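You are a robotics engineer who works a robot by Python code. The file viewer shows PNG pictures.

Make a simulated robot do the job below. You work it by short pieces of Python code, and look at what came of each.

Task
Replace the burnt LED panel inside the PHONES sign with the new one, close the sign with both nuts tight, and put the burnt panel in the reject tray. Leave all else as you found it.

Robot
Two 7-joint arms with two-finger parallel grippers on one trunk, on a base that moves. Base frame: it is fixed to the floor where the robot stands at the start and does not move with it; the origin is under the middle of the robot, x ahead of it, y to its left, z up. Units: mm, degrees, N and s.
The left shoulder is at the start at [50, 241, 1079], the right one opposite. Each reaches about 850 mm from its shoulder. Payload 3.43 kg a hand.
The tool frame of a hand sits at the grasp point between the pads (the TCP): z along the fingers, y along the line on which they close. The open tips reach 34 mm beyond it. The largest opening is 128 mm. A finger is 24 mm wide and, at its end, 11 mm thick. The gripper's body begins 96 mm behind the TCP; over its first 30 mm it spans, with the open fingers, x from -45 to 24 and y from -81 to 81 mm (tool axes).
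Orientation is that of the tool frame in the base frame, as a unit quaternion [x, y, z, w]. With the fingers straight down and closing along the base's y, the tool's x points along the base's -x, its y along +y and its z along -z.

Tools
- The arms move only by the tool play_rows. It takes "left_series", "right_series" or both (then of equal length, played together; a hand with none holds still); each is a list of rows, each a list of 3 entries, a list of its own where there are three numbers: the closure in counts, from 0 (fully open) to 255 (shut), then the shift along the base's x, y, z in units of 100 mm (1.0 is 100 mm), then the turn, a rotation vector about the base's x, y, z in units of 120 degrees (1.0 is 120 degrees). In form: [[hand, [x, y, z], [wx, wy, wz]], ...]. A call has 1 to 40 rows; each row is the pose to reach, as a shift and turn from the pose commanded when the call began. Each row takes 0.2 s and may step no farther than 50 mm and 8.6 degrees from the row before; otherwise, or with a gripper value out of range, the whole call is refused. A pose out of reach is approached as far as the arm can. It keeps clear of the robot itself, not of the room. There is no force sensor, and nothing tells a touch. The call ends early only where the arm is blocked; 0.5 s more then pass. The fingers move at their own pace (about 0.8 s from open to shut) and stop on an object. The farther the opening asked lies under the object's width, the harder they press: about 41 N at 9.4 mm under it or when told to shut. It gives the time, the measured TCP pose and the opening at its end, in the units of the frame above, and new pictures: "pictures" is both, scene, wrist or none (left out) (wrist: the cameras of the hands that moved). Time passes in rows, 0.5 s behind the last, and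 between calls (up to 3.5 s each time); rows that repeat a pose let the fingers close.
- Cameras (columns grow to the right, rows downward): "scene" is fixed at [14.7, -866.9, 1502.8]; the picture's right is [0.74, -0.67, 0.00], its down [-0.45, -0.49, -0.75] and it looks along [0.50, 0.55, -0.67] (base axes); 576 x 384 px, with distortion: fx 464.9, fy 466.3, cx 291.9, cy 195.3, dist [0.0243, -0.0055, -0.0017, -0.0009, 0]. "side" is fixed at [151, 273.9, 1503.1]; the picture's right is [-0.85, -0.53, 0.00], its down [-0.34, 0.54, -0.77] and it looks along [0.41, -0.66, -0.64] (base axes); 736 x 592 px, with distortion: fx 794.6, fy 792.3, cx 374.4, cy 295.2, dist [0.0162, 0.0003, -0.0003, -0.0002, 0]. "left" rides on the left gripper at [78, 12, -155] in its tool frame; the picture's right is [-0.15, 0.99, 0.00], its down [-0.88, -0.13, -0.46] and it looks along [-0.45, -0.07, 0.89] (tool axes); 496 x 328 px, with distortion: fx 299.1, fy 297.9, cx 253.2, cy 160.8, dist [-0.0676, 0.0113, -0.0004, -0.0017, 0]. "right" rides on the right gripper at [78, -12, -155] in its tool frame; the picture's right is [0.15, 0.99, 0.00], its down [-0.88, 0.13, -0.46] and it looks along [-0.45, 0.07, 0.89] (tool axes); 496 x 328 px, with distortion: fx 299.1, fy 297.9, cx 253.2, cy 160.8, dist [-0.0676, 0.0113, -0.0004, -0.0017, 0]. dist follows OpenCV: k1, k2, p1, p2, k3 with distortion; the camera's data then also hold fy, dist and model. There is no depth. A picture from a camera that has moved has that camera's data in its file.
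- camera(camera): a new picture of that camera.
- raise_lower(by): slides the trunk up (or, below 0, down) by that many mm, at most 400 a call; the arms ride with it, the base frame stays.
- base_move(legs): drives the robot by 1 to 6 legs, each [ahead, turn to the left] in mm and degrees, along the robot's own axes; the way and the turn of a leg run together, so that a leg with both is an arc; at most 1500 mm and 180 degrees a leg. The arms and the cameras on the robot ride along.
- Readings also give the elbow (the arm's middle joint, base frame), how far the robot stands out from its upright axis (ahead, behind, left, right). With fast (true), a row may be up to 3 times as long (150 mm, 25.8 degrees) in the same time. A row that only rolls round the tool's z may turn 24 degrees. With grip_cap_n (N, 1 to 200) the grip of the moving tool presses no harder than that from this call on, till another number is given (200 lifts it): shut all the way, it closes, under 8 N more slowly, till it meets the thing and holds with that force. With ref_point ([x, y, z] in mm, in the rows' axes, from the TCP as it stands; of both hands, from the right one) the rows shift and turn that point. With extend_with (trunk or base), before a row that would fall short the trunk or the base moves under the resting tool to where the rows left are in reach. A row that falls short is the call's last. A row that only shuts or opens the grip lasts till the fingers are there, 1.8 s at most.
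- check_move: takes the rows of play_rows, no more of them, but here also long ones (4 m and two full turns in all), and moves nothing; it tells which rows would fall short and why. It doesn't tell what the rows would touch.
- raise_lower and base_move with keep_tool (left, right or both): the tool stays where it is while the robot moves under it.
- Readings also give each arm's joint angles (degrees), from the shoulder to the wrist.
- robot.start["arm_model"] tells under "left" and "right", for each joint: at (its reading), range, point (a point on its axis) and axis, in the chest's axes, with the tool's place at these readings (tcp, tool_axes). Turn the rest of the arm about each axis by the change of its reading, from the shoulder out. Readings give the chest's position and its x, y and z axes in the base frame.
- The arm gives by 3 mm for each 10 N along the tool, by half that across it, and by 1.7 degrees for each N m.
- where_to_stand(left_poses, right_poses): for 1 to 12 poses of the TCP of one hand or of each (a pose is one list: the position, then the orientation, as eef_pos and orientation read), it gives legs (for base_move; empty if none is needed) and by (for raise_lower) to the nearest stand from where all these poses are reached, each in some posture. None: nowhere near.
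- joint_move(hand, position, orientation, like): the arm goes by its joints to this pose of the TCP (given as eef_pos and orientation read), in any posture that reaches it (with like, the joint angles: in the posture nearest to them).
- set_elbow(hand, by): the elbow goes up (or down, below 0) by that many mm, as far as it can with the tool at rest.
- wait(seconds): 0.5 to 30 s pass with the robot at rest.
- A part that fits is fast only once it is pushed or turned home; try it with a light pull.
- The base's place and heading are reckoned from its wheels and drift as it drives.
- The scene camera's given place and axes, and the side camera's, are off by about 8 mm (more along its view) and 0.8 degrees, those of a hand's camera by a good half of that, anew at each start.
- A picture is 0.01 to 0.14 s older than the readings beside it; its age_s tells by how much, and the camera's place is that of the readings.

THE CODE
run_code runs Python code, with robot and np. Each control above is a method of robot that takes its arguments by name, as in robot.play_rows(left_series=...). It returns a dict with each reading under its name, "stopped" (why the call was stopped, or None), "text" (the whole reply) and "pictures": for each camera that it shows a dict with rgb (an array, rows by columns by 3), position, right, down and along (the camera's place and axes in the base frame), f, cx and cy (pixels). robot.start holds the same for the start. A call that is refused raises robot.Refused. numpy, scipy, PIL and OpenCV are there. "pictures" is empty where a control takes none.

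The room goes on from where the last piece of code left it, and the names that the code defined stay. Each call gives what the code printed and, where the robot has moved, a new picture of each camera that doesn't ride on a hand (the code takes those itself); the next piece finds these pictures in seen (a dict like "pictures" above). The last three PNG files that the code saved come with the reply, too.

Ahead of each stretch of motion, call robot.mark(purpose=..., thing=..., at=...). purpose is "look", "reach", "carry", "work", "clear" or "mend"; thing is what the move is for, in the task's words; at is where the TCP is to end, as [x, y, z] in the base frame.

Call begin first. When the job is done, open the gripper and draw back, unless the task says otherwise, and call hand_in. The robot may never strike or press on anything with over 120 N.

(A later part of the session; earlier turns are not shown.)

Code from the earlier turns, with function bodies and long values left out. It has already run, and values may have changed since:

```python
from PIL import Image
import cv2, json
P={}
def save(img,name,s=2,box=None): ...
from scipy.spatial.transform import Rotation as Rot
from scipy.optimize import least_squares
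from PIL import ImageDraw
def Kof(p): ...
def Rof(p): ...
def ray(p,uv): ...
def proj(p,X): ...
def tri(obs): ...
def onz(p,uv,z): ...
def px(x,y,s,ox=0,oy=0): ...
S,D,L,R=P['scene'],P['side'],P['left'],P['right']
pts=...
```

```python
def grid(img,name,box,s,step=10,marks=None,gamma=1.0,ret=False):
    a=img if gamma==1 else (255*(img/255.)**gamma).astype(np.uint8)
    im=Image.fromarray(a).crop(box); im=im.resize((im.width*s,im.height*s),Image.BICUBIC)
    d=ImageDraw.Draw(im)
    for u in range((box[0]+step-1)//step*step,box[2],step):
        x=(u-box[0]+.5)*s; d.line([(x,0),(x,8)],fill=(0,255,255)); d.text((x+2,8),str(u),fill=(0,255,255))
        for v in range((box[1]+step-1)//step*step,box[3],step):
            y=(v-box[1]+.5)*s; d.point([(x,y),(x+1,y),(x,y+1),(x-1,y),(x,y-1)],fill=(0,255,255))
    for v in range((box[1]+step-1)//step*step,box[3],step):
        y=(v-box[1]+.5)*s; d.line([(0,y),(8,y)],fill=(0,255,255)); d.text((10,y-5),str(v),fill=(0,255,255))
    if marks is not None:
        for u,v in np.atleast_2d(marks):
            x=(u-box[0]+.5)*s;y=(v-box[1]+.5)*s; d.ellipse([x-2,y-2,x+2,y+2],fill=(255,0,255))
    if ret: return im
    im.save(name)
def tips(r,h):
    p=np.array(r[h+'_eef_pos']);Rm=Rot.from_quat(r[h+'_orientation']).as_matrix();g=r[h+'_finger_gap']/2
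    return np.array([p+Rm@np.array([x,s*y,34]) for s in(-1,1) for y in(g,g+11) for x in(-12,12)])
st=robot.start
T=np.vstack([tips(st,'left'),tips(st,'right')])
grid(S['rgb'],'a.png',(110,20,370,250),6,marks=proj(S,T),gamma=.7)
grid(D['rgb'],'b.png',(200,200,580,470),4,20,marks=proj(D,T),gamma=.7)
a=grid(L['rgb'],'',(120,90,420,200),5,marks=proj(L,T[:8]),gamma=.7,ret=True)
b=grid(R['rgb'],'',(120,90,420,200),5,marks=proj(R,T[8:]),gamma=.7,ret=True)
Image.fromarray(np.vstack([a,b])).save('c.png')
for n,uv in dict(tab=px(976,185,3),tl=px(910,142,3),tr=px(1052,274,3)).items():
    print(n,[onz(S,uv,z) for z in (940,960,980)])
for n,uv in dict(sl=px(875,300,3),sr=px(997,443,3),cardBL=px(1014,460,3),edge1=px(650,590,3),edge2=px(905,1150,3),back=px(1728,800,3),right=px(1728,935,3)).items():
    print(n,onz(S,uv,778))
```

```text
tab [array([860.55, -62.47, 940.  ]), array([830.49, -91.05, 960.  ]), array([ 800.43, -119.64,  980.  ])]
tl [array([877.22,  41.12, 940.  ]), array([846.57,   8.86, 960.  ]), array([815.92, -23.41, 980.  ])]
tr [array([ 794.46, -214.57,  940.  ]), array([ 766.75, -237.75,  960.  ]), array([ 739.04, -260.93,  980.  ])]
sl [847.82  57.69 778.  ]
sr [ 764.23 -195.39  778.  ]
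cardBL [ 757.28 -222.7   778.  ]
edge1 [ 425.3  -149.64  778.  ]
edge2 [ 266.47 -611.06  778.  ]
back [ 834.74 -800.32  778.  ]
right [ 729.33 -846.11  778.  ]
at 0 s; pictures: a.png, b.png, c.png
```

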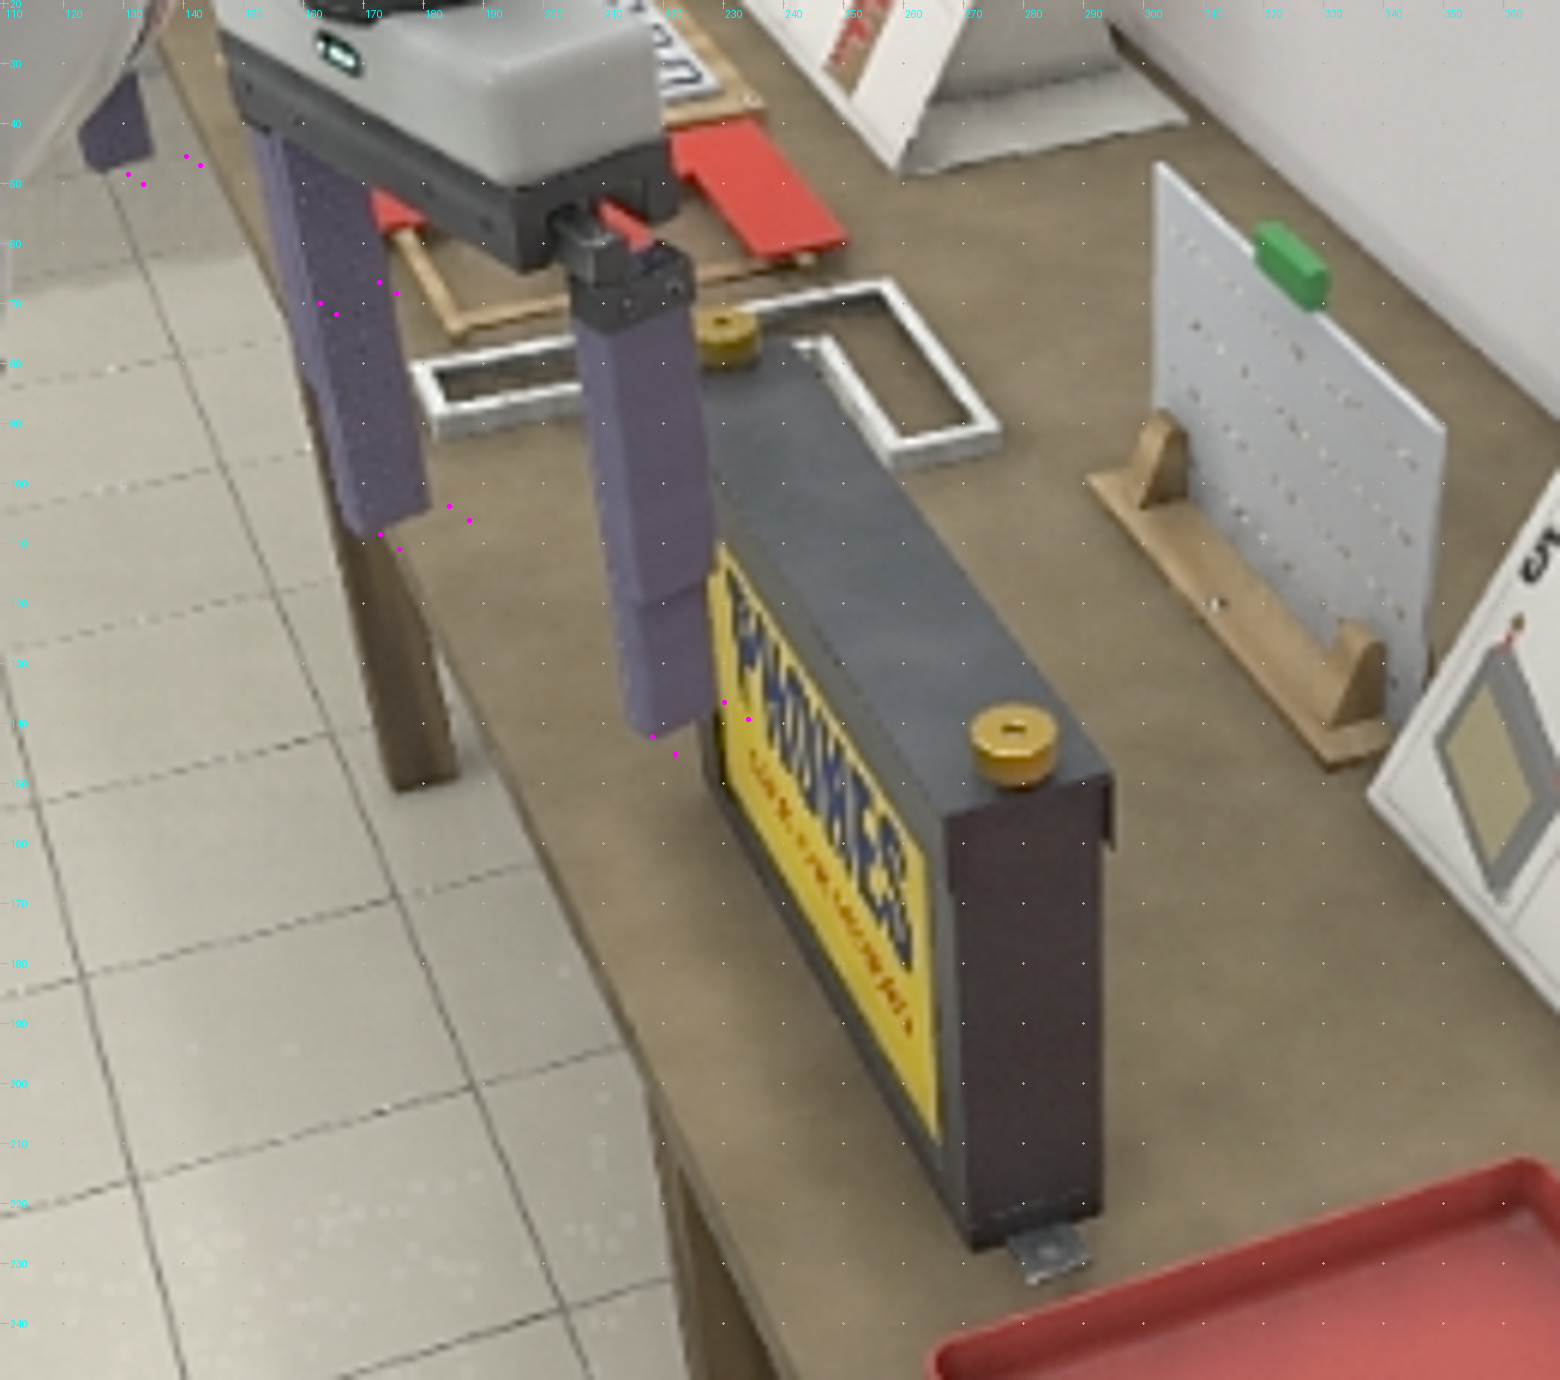

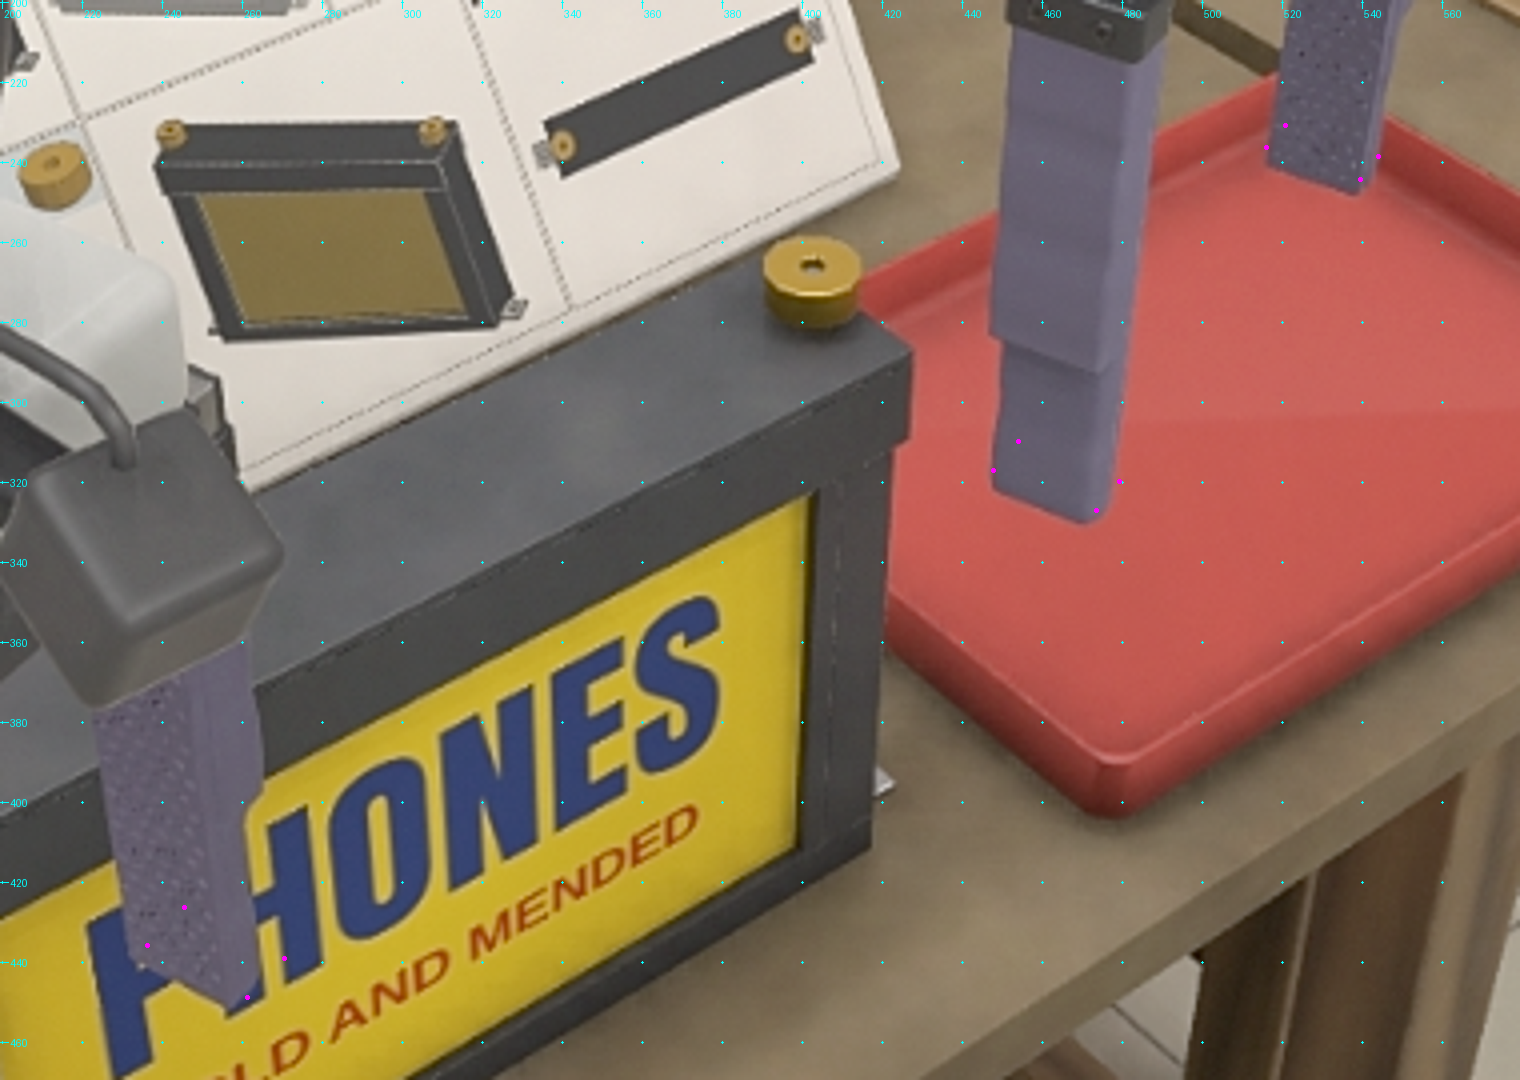

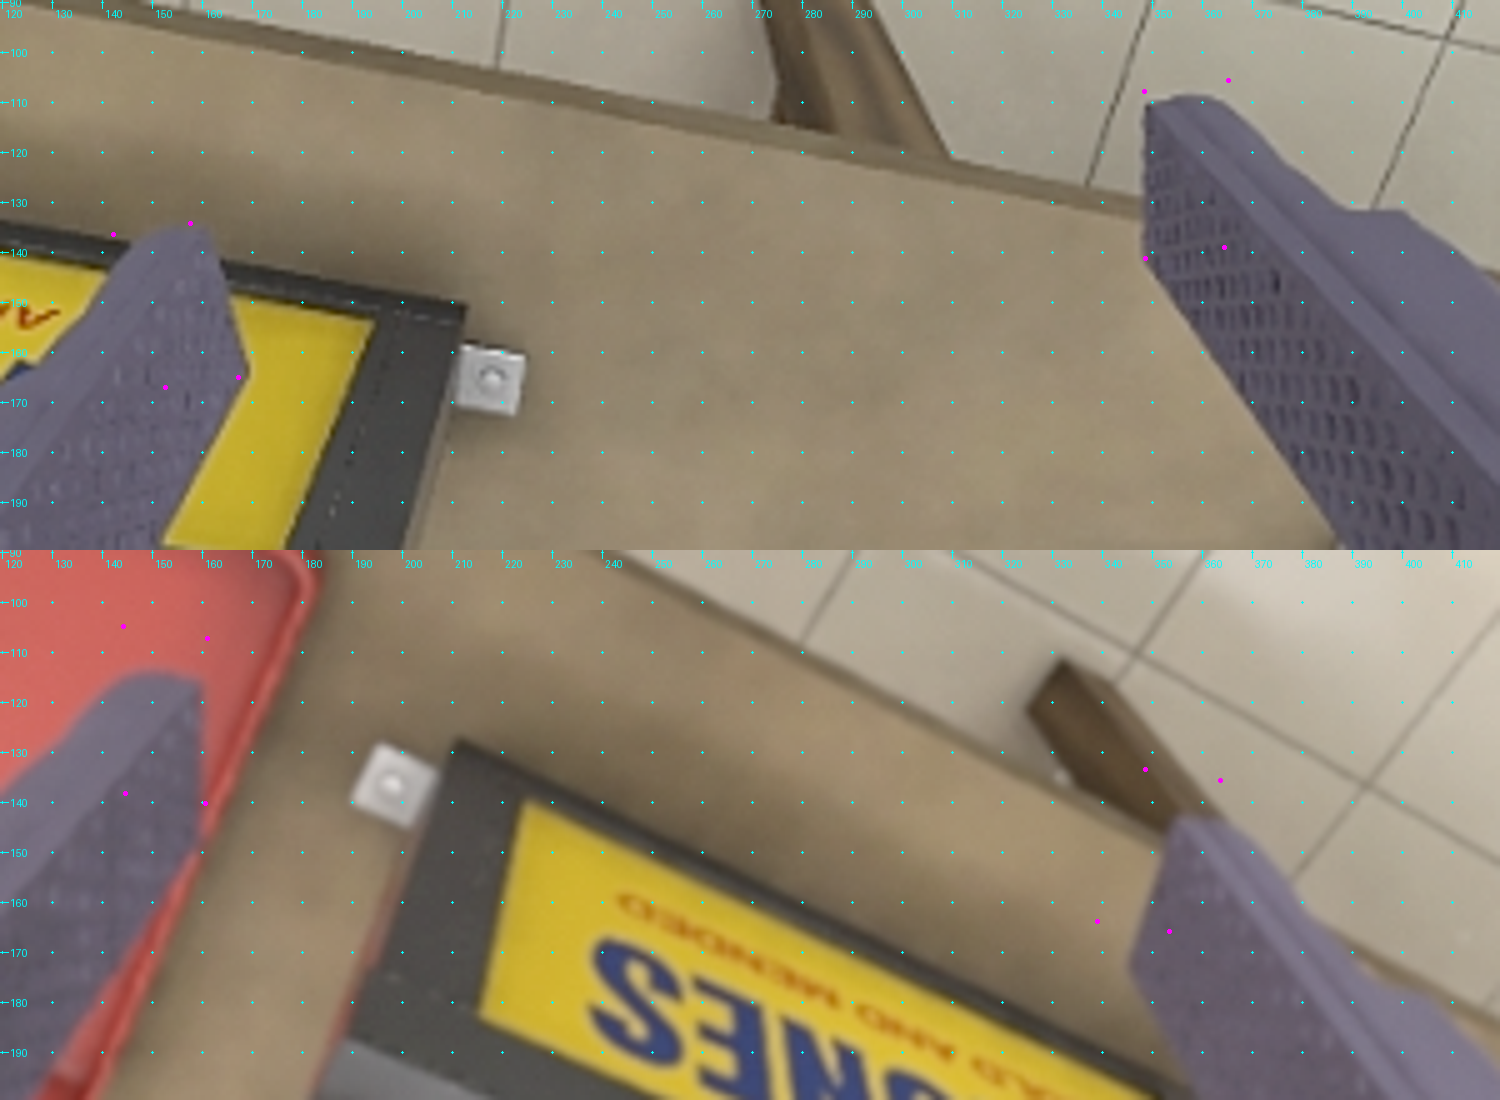

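```python
# ---- bundle adjustment framework
def pose(r,h): return np.array(r[h+'_eef_pos'],float),Rot.from_quat(r[h+'_orientation']).as_matrix()
NOM={}
for h in('left','right'):
    p,Rm=pose(st,h); NOM[h]=(Rm.T@(P[h]['position']-p),Rm.T@Rof(P[h]))
    print(h,NOM[h])
CAL={c:np.zeros(6) for c in P}
def cor(c,p,cal=None):
    v=(CAL if cal is None else cal)[c]; Rm=Rof(p); R2=Rm@Rot.from_rotvec(np.radians(v[3:])).as_matrix()
    q=dict(p); q['position']=np.array(p['position'])+Rm@v[:3]; q['right'],q['down'],q['along']=R2.T; return q
def fproj(p,v,X):
    Rm=p.setdefault('_R',Rof(p)) if '_R' not in p else p['_R']
    Xc=Rot.from_rotvec(np.radians(v[3:])).as_matrix().T@(Rm.T@(X-p['position'])-v[:3])
    x,y=Xc[0]/Xc[2],Xc[1]/Xc[2];k1,k2,p1,p2,k3=p['dist'];r2=x*x+y*y;f=1+k1*r2+k2*r2*r2
    return np.array([p['f']*(x*f+2*p1*x*y+p2*(r2+2*x*x))+p['cx'],p['fy']*(y*f+p1*(r2+2*y*y)+2*p2*x*y)+p['cy']])
def tp(r,h,v): p,Rm=pose(r,h); return p+Rm@np.array(v,float)
w=11.4
known=[('left',L,tp(st,'left',(w,-64,34)),(161,135.5)),('left',L,tp(st,'left',(-w,-64,34)),(169.5,165)),
('left',L,tp(st,'left',(w,64,34)),(348.3,110.3)),('left',L,tp(st,'left',(-w,64,34)),(347.8,141.5)),
('right',R,tp(st,'right',(w,-64,34)),(160.2,115.7)),('right',R,tp(st,'right',(-w,-64,34)),(160,147)),
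('right',R,tp(st,'right',(w,64,34)),(354.5,143)),('right',R,tp(st,'right',(-w,64,34)),(345,173)),
('side',D,tp(st,'right',(-w,73,34)),(447.5,321.5)),('side',D,tp(st,'right',(w,73,34)),(472,330)),
('side',D,tp(st,'right',(-w,-64,34)),(516,240.5)),('side',D,tp(st,'right',(w,-64,34)),(539,248)),
('side',D,tp(st,'left',(-w,-64,34)),(232,438)),('side',D,tp(st,'left',(w,-64,34)),(257.5,452)),
('scene',S,tp(st,'right',(w,-73,34)),(217,143)),('scene',S,tp(st,'right',(w,64,34)),(169.5,109)),('scene',S,tp(st,'right',(-w,64,34)),(181,104.5)),
('scene',S,tp(st,'left',(w,64,34)),(125.5,48)),('scene',S,tp(st,'left',(-w,64,34)),(135,45.3))]
nm={id(S):'scene',id(D):'side',id(L):'left',id(R):'right'}
pts['nutR'][0]=(S,(278.5,141.3)); pts['nutR'][1]=(D,(402.5,265.7)); pts['nutL'][0]=(S,(230.3,73.5))
pts['footL'][0]=(L,(218,165)); pts['footR']=[(R,(198,136.6)),(S,(284.2,228))]
pts['covFR']=[(R,px(471,469,2.5)),(S,(266.8,155.3)),(D,(427.7,287.3))]
pts['botFR']=[(R,(211,127.3)),(S,(271.5,227.8)),(D,(417.2,411))]
pts['botFL'][0]=(L,(213,150.3))
pts['yelBR']=[(R,(224.7,139.7)),(S,(265.5,209.5)),(D,(398.3,411.5))]
pts['yelBL']=[(L,(194.3,154)),(D,px(507,1253,2.4))]
names=list(pts); X0=np.array([tri(pts[k])[0] for k in names]); cams=list(P)
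def res(x):
    cal={c:x[6*i:6*i+6] for i,c in enumerate(cams)}; X=dict(zip(names,x[24:].reshape(-1,3))); r=[]
    for c in cams:
        k=1 if c in('scene','side') else .55
        r+=list(cal[c]/(k*np.array([6,6,10,.6,.6,.6])))
    for c,p,Xk,uv in known: r+=list((fproj(p,cal[c],Xk)-uv)/.9)
    for k in names:
        for p,uv in pts[k]: r+=list((fproj(p,cal[nm[id(p)]],X[k])-uv)/(2 if 'tray' in k else .6))
    for a,b in(('nutR','nutL'),('footL','footR'),('covFR','covFL'),('botFR','botFL'),('yelBR','yelBL'),('trayFL','trayFR'),('botFR','cardBR')): r.append((X[a][2]-X[b][2])/(.5 if b!='cardBR' else 2))
    return np.array(r)
sol=least_squares(res,np.r_[np.zeros(24),X0.ravel()],loss='soft_l1')
for i,c in enumerate(cams): CAL[c]=sol.x[6*i:6*i+6]; print(c,CAL[c])
X=dict(zip(names,sol.x[24:].reshape(-1,3)))
for k in names: print(k,X[k],[np.round(fproj(p,CAL[nm[id(p)]],X[k])-uv,1).tolist() for p,uv in pts[k]])
print(sol.cost,[np.round(fproj(p,CAL[c],Xk)-uv,1).tolist() for c,p,Xk,uv in known])
d=X['nutL']-X['nutR'];print(np.linalg.norm(d),np.degrees(np.arctan2(d[0],d[1])))
```

```text
left (array([  77.7,   11. , -153.6]), array([[-0.15, -0.88, -0.45],
       [ 0.99, -0.13, -0.07],
       [-0.  , -0.46,  0.89]]))
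right (array([  78.07,  -13.17, -155.87]), array([[ 0.15, -0.88, -0.45],
       [ 0.99,  0.13,  0.07],
       [-0.  , -0.46,  0.89]]))
scene [ 1.01 -0.27 14.73 -0.27  0.27  0.88]
side [ 0.81  1.08  4.    0.31  0.07 -0.48]
left [-1.64 -1.15 -3.48 -0.23  0.2  -0.03]
right [-2.33 -4.86  6.52  0.38  0.13 -0.11]
nutR [ 484.19 -319.83  988.16] [[-0.0, 0.1], [0.0, 1.1], [-0.3, 0.3]]
nutL [578.54 -46.23 988.  ] [[-0.8, 0.1], [-0.1, 0.3]]
footL [587.91 -25.34 779.11] [[0.2, 0.5], [0.3, 0.1]]
footR [ 475.86 -339.86  779.11] [[0.1, -0.3], [0.3, -0.2]]
covFR [ 453.24 -320.98  972.62] [[-0.1, 0.1], [-0.2, 0.1], [-0.0, -0.0]]
covFL [556.09 -24.56 972.63] [[-0.2, -0.3], [-0.2, -0.1]]
botFR [ 456.48 -320.03  778.31] [[-0.1, -0.3], [0.1, -0.2], [-0.1, 0.0]]
botFL [558.98 -28.1  778.3 ] [[0.3, 0.1], [0.2, -0.0]]
trayFL [ 399.75 -365.27  804.01] [[-1.0, 1.2], [-0.9, -0.8], [0.6, 0.5]]
trayFR [ 506.61 -746.32  804.03] [[0.3, 0.1], [-0.1, 0.7]]
cardBR [ 624.31 -635.67  778.44] [[0.1, -0.1], [0.0, 0.1]]
cardTR [ 765.72 -681.63 1041.44] [[-0.1, 0.2], [-0.1, -0.2]]
yelBR [ 466.28 -290.67  799.34] [[2.2, 0.0], [0.1, 1.9], [-0.0, -0.4]]
yelBL [550.53 -55.01 799.32] [[-0.0, -0.5], [-0.2, -0.2]]
19.518846962230143 [[-0.2, 0.4], [0.2, -0.4], [-0.3, -0.0], [0.2, -0.2], [0.3, -0.2], [0.0, 0.7], [-0.2, -0.1], [-0.3, -0.7], [0.5, -1.6], [0.3, -0.3], [0.2, 0.2], [-0.5, 0.3], [0.5, 1.0], [-1.0, -0.1], [-0.3, -0.4], [0.4, -0.1], [0.1, -0.3], [0.4, 0.0], [0.2, -0.3]]
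289.4166704632261 19.025915354947095
at 0 s; pictures: none, as the robot has not moved
```

```python
Sc,Dc,Lc,Rc=[cor(c,P[c]) for c in('scene','side','left','right')]
C0=(X['nutL']+X['nutR'])/2; C0[2]=0; th=np.radians(-19.0)
A0=np.array([np.cos(th),np.sin(th),0]);B0=np.array([-np.sin(th),np.cos(th),0])
def sg(Xw): d=np.array(Xw)-C0; return np.array([d@A0,d@B0,d[2]])
def onplane(p,uv,n,x0):
    o,d=ray(p,uv); return o+d*((np.array(x0)-o)@n)/(d@n)
for n,uv,z in [('standFL',(290.5,99.5),785),('standFR top',(330.5,145),785),('standFR bot',(331,148),777),('post L foot',(299.5,104),785),('post R foot',(331.5,140),785),('post R foot b',(339.5,137.5),785),('post L foot b',(307,102),785),
  ('cardBL',(337.3,151.7),777),('edge',px(650,590,3),777),('edge',px(905,1150,3),777),('back',px(1728,800,3),777),('leg1',px(700,868,3),0),('leg1b',px(742,858,3),0),('leg2',px(527,455,3),0),('leg2b',px(556,450,3),0),
  ('letter1',(181.5,93),777),('letter2',(258.5,98),777),('letter3',(276,93.5),777),('tray BL',px(1095,640,3),804),('tray FR0',px(1393,1015,3),804)]:
    print(n,sg(onz(Sc,uv,z)))
for a in(220,230,240,250,260):
    print(a,[sg(onplane(Sc,uv,A0,C0+a*A0)) for uv in[(302,46.5),(350,91.3),(325,61),(346.5,139)]])
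print('robot',sg([0,0,0]))
for uv in[px(345,910,3),px(490,1080,3),px(200,700,3)]:
    print([onz(Sc,uv,z) for z in(100,250,400,600,800)])
AM=st['arm_model']
def fk(h,q):
    m=AM[h];Rm=np.eye(3);t=np.zeros(3);ptsj=[]
    for i in range(7):
        pt=np.array(m['point'][i]);ptsj.append(Rm@pt+t)
        Ri=Rot.from_rotvec(np.radians(q[i]-m['at'][i])*np.array(m['axis'][i])/np.linalg.norm(m['axis'][i])).as_matrix()
        t=t+Rm@(pt-Ri@pt);Rm=Rm@Ri
    return Rm@m['tcp']+t,Rm@np.array(m['tool_axes']).T,ptsj
for q4 in(2,10,20,30,45):
    q=list(AM['left']['at']);q[3]=q4;j=fk('left',q)[2];print(q4,np.linalg.norm(j[5]-j[1]))
```

```text
standFL [217.85 299.87 785.  ]
standFR top [220.72  50.53 785.  ]
standFR bot [221.3   48.01 777.  ]
post L foot [231.46 266.08 785.  ]
post R foot [233.26  69.05 785.  ]
post R foot b [257.56  70.28 785.  ]
post L foot b [255.92 266.99 785.  ]
cardBL [228.63  27.21 777.  ]
edge [-104.     -8.18  777.  ]
edge [-110.46 -488.55  777.  ]
back [ 474.13 -493.14  777.  ]
leg1 [-33.68 308.49   0.  ]
leg1b [ 21.82 300.99   0.  ]
leg2 [ -28.44 1291.85    0.  ]
leg2b [  22.45 1285.18    0.  ]
letter1 [-62.56 484.13 777.  ]
letter2 [139.79 360.03 777.  ]
letter3 [197.4  362.56 777.  ]
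tray BL [ 161.39 -218.95  804.  ]
tray FR0 [ 159.65 -540.27  804.  ]
220 [array([220.  , 226.82, 976.25]), array([220.  , -23.48, 977.52]), array([220.  ,  98.74, 993.77]), array([220.  , -25.97, 852.93])]
230 [array([230.  , 248.29, 965.49]), array([230.  ,  -7.21, 966.79]), array([230.  , 117.54, 983.38]), array([230.  ,  -9.76, 839.61])]
240 [array([240.  , 269.76, 954.74]), array([240.  ,   9.05, 956.06]), array([240.  , 136.35, 972.99]), array([240.  ,   6.45, 826.28])]
250 [array([250.  , 291.23, 943.98]), array([250.  ,  25.31, 945.33]), array([250.  , 155.15, 962.6 ]), array([250.  ,  22.66, 812.96])]
260 [array([260.  , 312.7 , 933.22]), array([260.  ,  41.57, 934.6 ]), array([260.  , 173.96, 952.2 ]), array([260.  ,  38.87, 799.64])]
robot [-562.      0.06    0.  ]
[array([218.  , 294.91, 100.  ]), array([197.  , 170.64, 250.  ]), array([176.  ,  46.37, 400.  ]), array([ 147.99, -119.33,  600.  ]), array([ 119.99, -285.02,  800.  ])]
[array([228.84, -12.03, 100.  ]), array([ 206.67, -103.25,  250.  ]), array([ 184.5 , -194.47,  400.  ]), array([ 154.94, -316.1 ,  600.  ]), array([ 125.38, -437.73,  800.  ])]
[array([235.77, 746.6 , 100.  ]), array([212.85, 573.7 , 250.  ]), array([189.94, 400.8 , 400.  ]), array([159.38, 170.26, 600.  ]), array([128.83, -60.28, 800.  ])]
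2 610.6100667557838
10 611.1707056657442
20 607.6864930528016
30 599.5786899227315
45 578.8923692976736
at 0 s; pictures: none, as the robot has not moved
```

```python
def ik(h,p,Rm,q0,welb=0.0):
    lo,hi=np.array(AM[h]['range']).T
    def f(q):
        t,Rt,j=fk(h,q)
        return np.r_[t-p,300*Rot.from_matrix(Rt@Rm.T).as_rotvec(),0.01*(q-q0),welb*(400-j[3][2])]
    s=least_squares(f,np.clip(q0,lo+2.1,hi-2.1),bounds=(lo+2,hi-2)); return s.x,np.linalg.norm(s.fun[:6]),fk(h,s.x)[2][3]
Rdown=np.diag([-1.,1,-1])
def Rz(d): return Rot.from_euler('z',d,degrees=True).as_matrix()
def Ry(d): return Rot.from_euler('y',d,degrees=True).as_matrix()
ch=np.array([-366,32,1210.])
for h,seq in dict(left=[('nut',(0,145,1010),0,0),('nut table',(0,275,813),0,0),('cover',(0,0,990),90,0),('cover',(0,0,990),-90,0),('cov table',(130,70,820),90,0),('new',(258,170,975),90,0),('new up',(258,170,1040),90,0),('over',(0,0,1200),90,0),('over',(0,0,1200),-90,0)],
   right=[('nut',(0,-145,1010),0,0),('nut table',(125,-150,813),90,0),('old',(0,0,985),90,0),('old',(0,0,985),-90,0),('old up',(0,0,1200),90,0),('tray',(50,-380,1000),90,0),('tray',(-10,-380,900),90,-45),('tray',(-45,-380,850),90,-72),('tray',(-45,-380,850),-90,-72)]).items():
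    q=np.array(AM[h]['at'])
    for n,p,yaw,pit in seq:
        q,e,el=ik(h,np.array(p)-ch,Ry(pit)@Rz(yaw)@Rdown,q)
        print(h,n,yaw,np.round(q),round(e,1),np.round(el+ch))
```

```text
left nut 0 [ 89.  36. -82. 119. -87.  97. -96.] 0.0 [ -53.  439. 1208.]
left nut table 0 [  70.   57.  -98.  117. -112.   73. -116.] 0.0 [-143.  522. 1143.]
left cover 90 [ 89.   9. -86. 101. -91.  94.   3.] 0.0 [  -7.  300. 1204.]
left cover -90 [  92.    8.  -89.  105.  -90.   91. -170.] 24.2 [  -7.  298. 1221.]
left cov table 90 [  67.   12.  -85.   73. -111.   84.  -29.] 0.0 [ -32.  321. 1094.]
left new 90 [  85.   10.  -77.   42. -102.   95.  -59.] 0.0 [  -8.  308. 1189.]
left new up 90 [  92.    9.  -75.   40. -101.  101.  -60.] 0.0 [  -7.  302. 1223.]
left over 90 [108.   3. -68.  86. -72. 113.  -1.] 0.0 [ -23.  274. 1313.]
left over -90 [ 105.    4.  -65.   93.  -74.  113. -170.] 35.2 [ -19.  277. 1301.]
right nut 0 [-43. 145.  43. 123. 116. -59.  65.] 0.0 [-127. -376. 1391.]
right nut table 90 [-64. 145.  32. 106. 103. -38. -35.] 86.7 [ -75. -378. 1309.]
right old 90 [-64. 145.  67. 124. 104. -65.  -7.] 73.2 [ -75. -372. 1319.]
right old -90 [-64. 145.  67. 123. 105. -65. 170.] 73.6 [ -75. -372. 1319.]
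right old up 90 [-54. 145.  90. 110. 125. -90. -12.] 70.8 [-101. -371. 1366.]
right tray 90 [-64. 105.  64. 105.  96. -88. -62.] 0.0 [-224. -504. 1245.]
right tray 90 [-59.  52.  36. 137.  37. -43. -62.] 0.0 [-464. -460. 1103.]
right tray 90 [-59.  28.  20. 121.  22.   5. -78.] 0.0 [-538. -363. 1057.]
right tray -90 [-53.  14.  27. 121. 106. -15.  10.] 0.0 [-543. -295. 1016.]
at 0 s; pictures: none, as the robot has not moved
```

```python
robot.mark(purpose='reach',thing='nuts of the PHONES sign',at=[484,-320,1160])
r=robot.raise_lower(by=140); print(r['text'])
r=robot.base_move(legs=[[198,-19]]); print(r['text'])
def snap(cs=('scene','side','left','right')):
    out={}
    for c in cs:
        rr=robot.camera(camera=c); out[c]=rr['pictures'][c]
    return out
r1=r;P1=snap()
save(P1['left']['rgb'],'b.png',2.5);save(P1['right']['rgb'],'c.png',2.5)
```

```text
time: 2.3
left_eef_pos: [437.4, 57.3, 1213.2]
left_orientation: [-0.001, 1.0, 0.0, 0.0]
left_finger_gap: 128.2
left_joint angles: [109.0, 16.2, -72.7, 81.8, -73.7, 114.2, -108.0]
left_elbow: [336.6, 310.3, 1323.0]
right_eef_pos: [354.1, -262.9, 1236.0]
right_orientation: [0.001, 1.0, -0.001, 0.0]
right_finger_gap: 127.7
right_joint angles: [-12.9, 136.4, 40.1, 106.6, 138.8, -92.9, 40.3]
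right_elbow: [118.3, -446.8, 1444.2]
trunk travel left (down, up): [-390.0, 11.0]
robot x, y, heading: [-3.6, 1.8, 0.1]
stands out: [482.0, 280.0, 378.0, 520.0]
chest position: [0.9, -0.8, 1218.5]
chest axes: [[1.0, 0.0, -0.0002], [0.0, 1.0, 0.0], [0.0002, 0.0, 1.0]]
time: 4.2
left_eef_pos: [629.6, -129.9, 1214.6]
left_orientation: [0.17, 0.985, 0.0, 0.0]
left_finger_gap: 128.2
left_joint angles: [109.0, 16.2, -72.6, 81.8, -73.7, 114.2, -108.0]
left_elbow: [618.3, 143.2, 1323.2]
right_eef_pos: [442.9, -402.2, 1236.6]
right_orientation: [0.172, 0.985, 0.0, 0.0]
right_finger_gap: 127.7
right_joint angles: [-12.8, 136.4, 40.1, 106.5, 138.8, -92.9, 40.2]
right_elbow: [158.9, -493.4, 1444.1]
trunk travel left (down, up): [-390.0, 11.0]
robot x, y, heading: [195.0, -34.4, -19.2]
stands out: [483.0, 280.0, 377.0, 520.0]
chest position: [199.7, -35.8, 1218.8]
chest axes: [[0.9413, -0.3375, -0.0006], [0.3375, 0.9413, 0.0003], [0.0005, -0.0004, 1.0]]
at 4 s; pictures: scene, side, b.png, c.png
```

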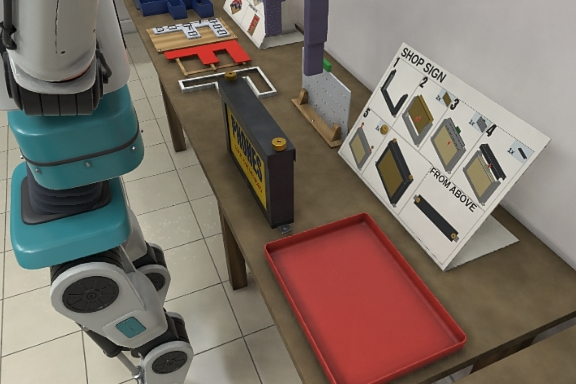

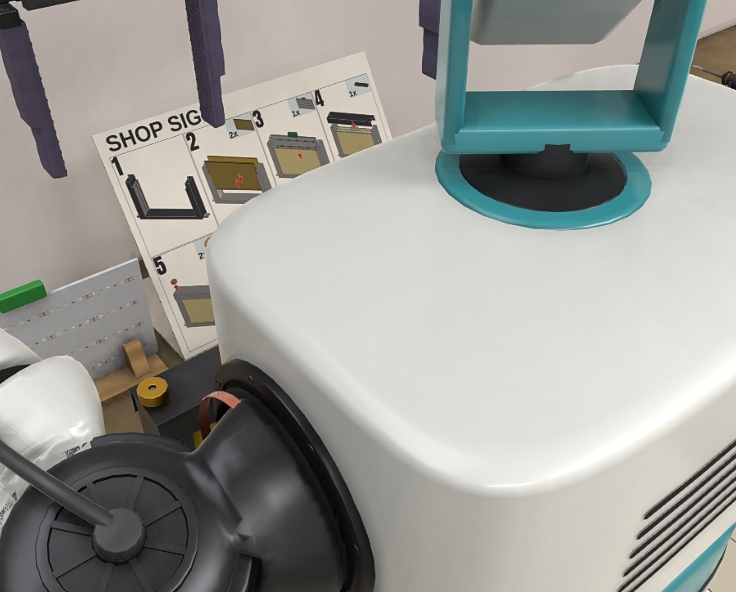

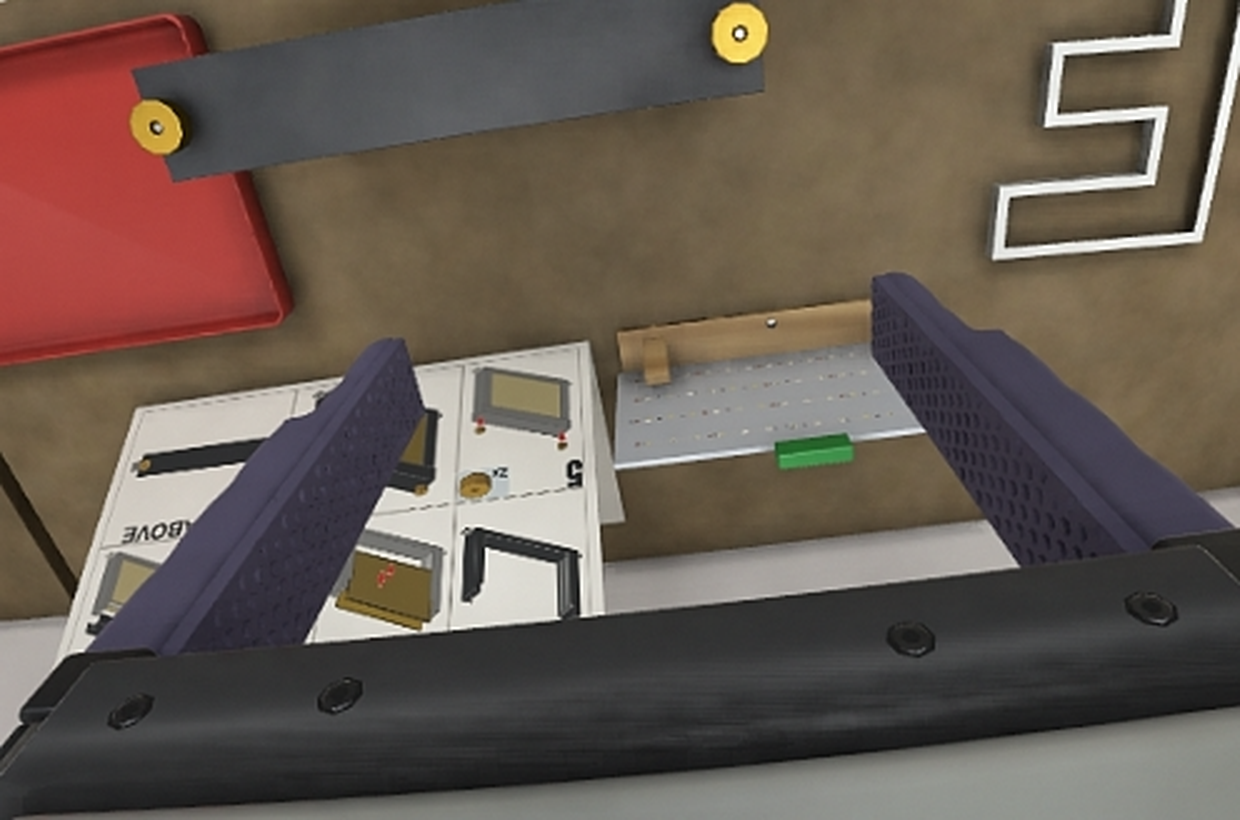

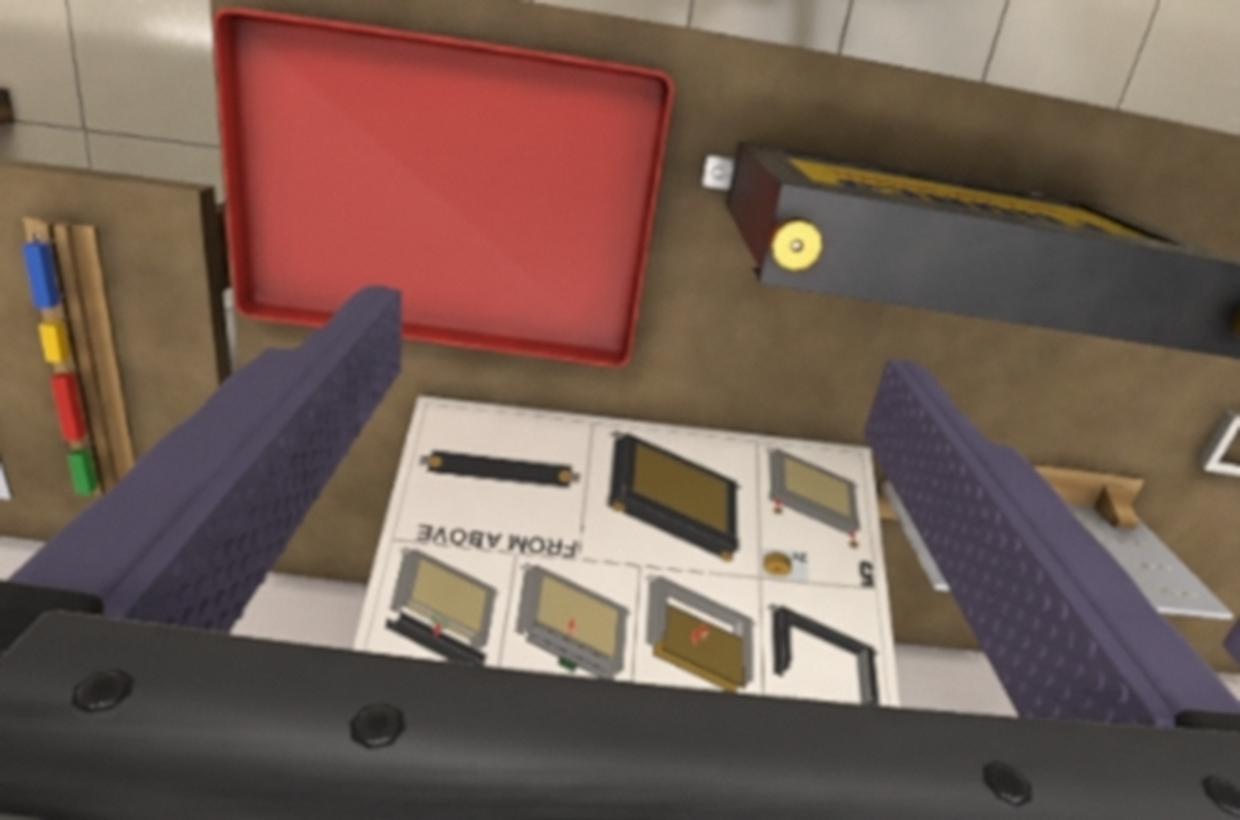

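```python
a=grid(P1['left']['rgb'],'',(40,0,320,90),5,gamma=.7,ret=True)
b=grid(P1['left']['rgb'],'',(230,105,380,200),9,gamma=.7,ret=True)
def stack(ims,name,h=False):
    if h:
        W=sum(i.width for i in ims);H=max(i.height for i in ims)
    else:
        W=max(i.width for i in ims);H=sum(i.height for i in ims)
    o=Image.new('RGB',(W,H));t=0
    for i in ims:
        o.paste(i,(t,0) if h else (0,t)); t+=i.width if h else i.height
    o.save(name)
stack([a,b],'a.png')
a=grid(P1['right']['rgb'],'',(240,20,400,160),8,gamma=.7,ret=True)
stack([a],'b.png')
grid(P1['side']['rgb'],'c.png',(0,240,240,440),6,gamma=.7)
```

```text
at 4 s; pictures: a.png, b.png, c.png
```

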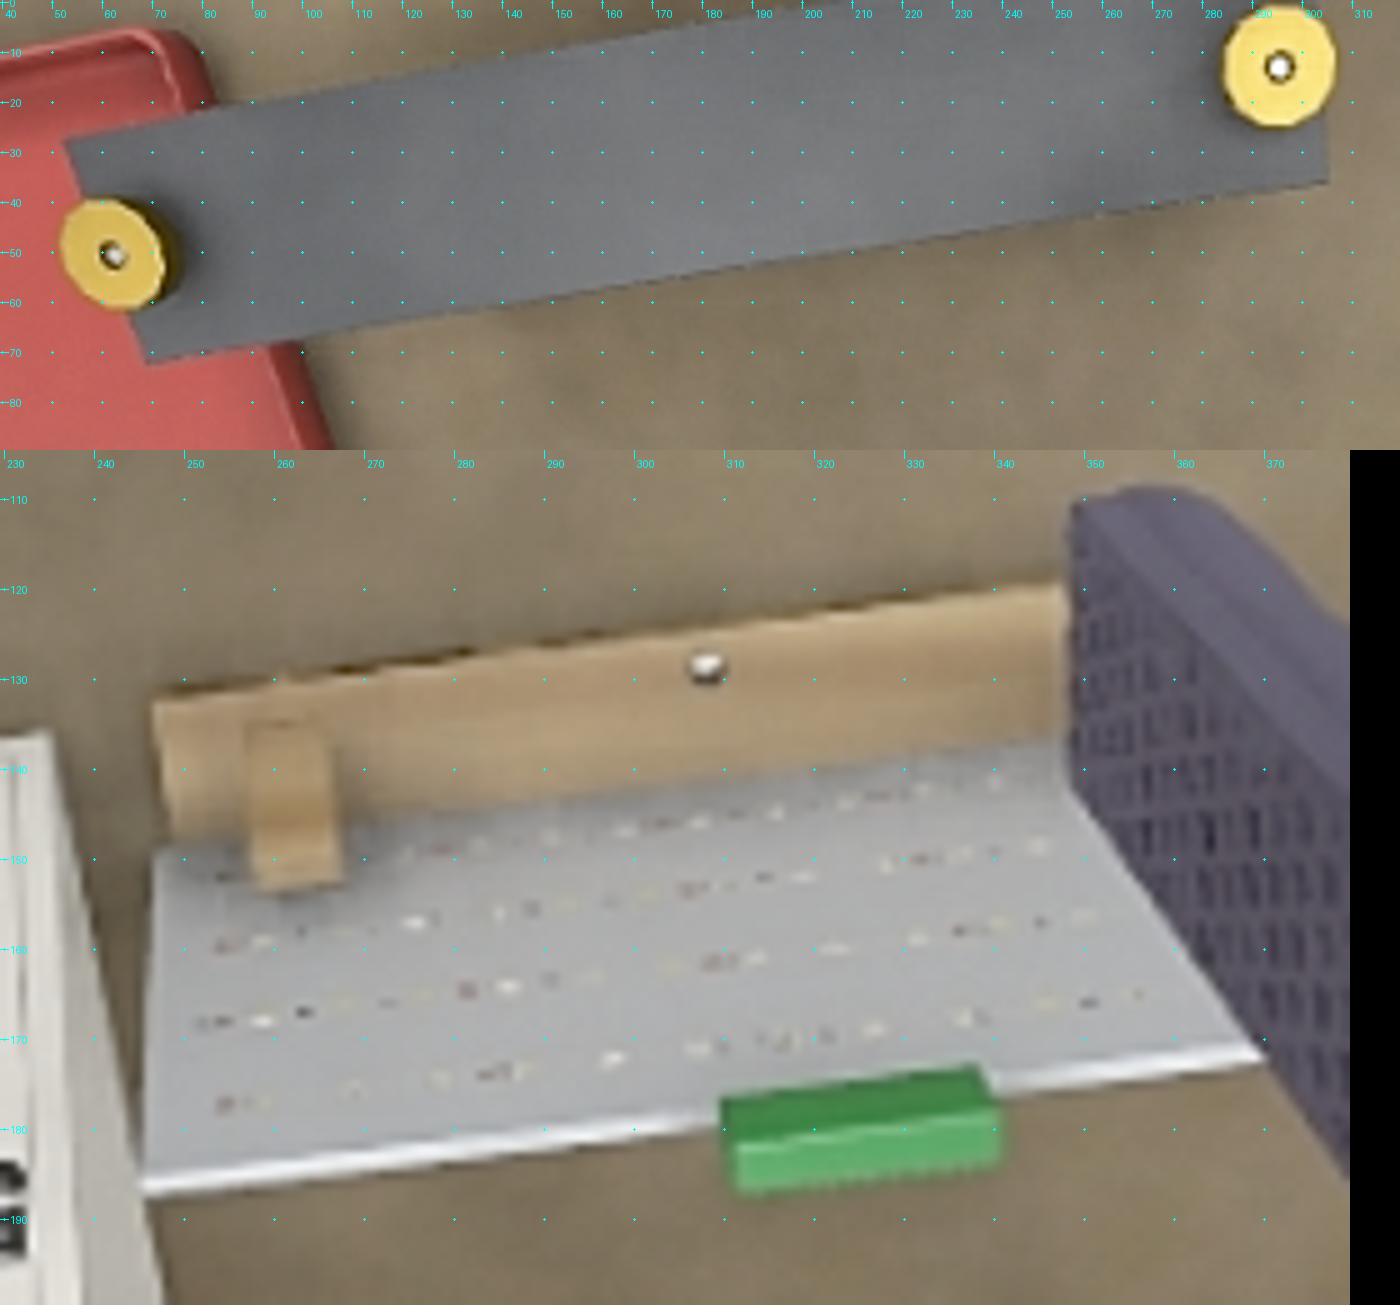

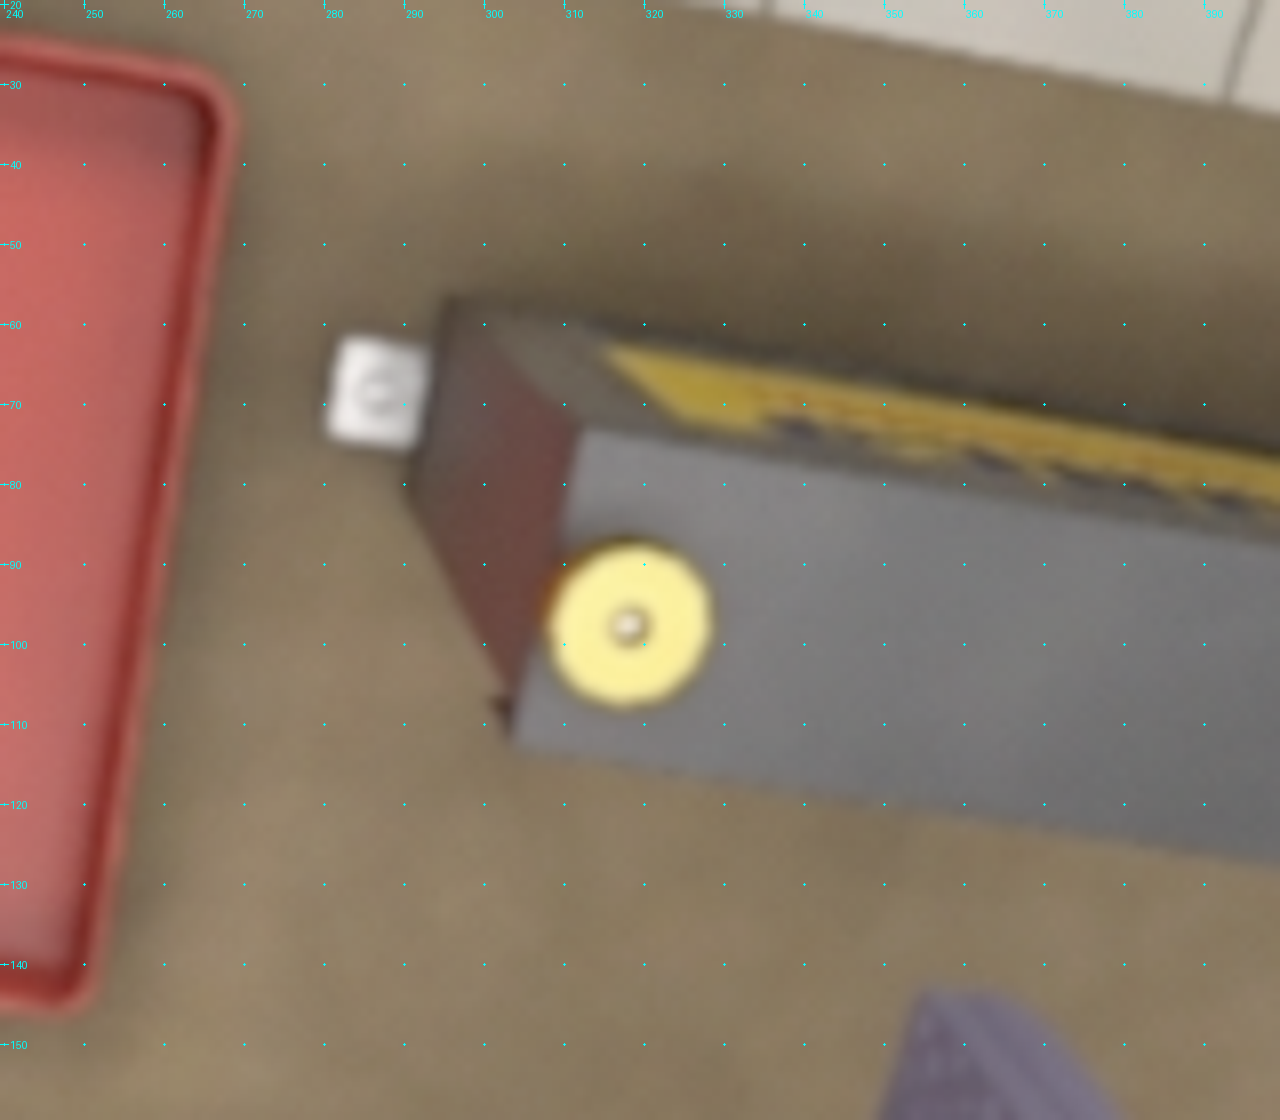

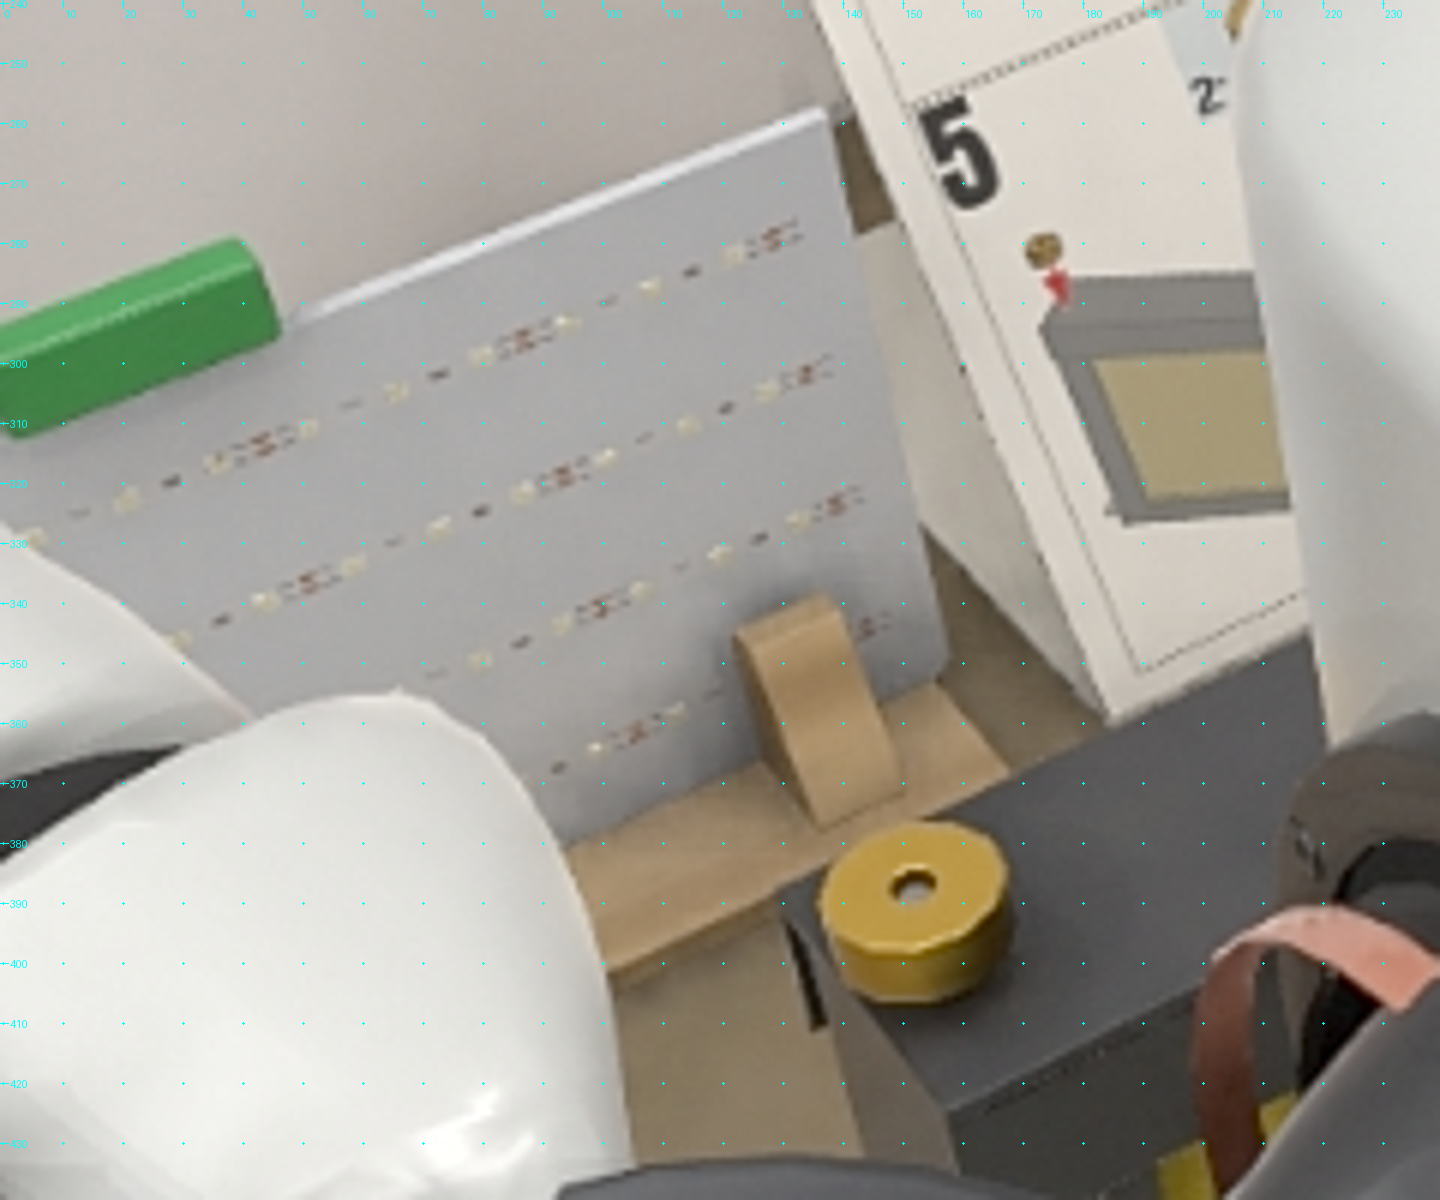

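```python
rr=robot.camera(camera='left'); print(rr.keys()); print(rr['text'])
for h in('left','right'):
    p,Rm=pose(r1,h); print(h,Rm.T@(P1[h]['position']-p),np.round(Rm.T@Rof(P1[h]),4).tolist())
    print(np.round(NOM[h][1],4).tolist())
```

```text
dict_keys(['stopped', 'text', 'taken', 'pictures'])
taken
left [  78.47   12.63 -153.9 ] [[-0.1476, -0.8801, -0.4513], [0.9891, -0.1314, -0.0672], [-0.0001, -0.4563, 0.8898]]
[[-0.1455, -0.8803, -0.4516], [0.9894, -0.1295, -0.0664], [-0.0001, -0.4564, 0.8898]]
right [  76.57  -12.28 -155.7 ] [[0.1452, -0.8801, -0.4521], [0.9894, 0.1296, 0.0656], [0.0009, -0.4568, 0.8895]]
[[0.1476, -0.8795, -0.4524], [0.989, 0.1295, 0.0709], [-0.0038, -0.458, 0.889]]
at 4 s; pictures: none, as the robot has not moved
```

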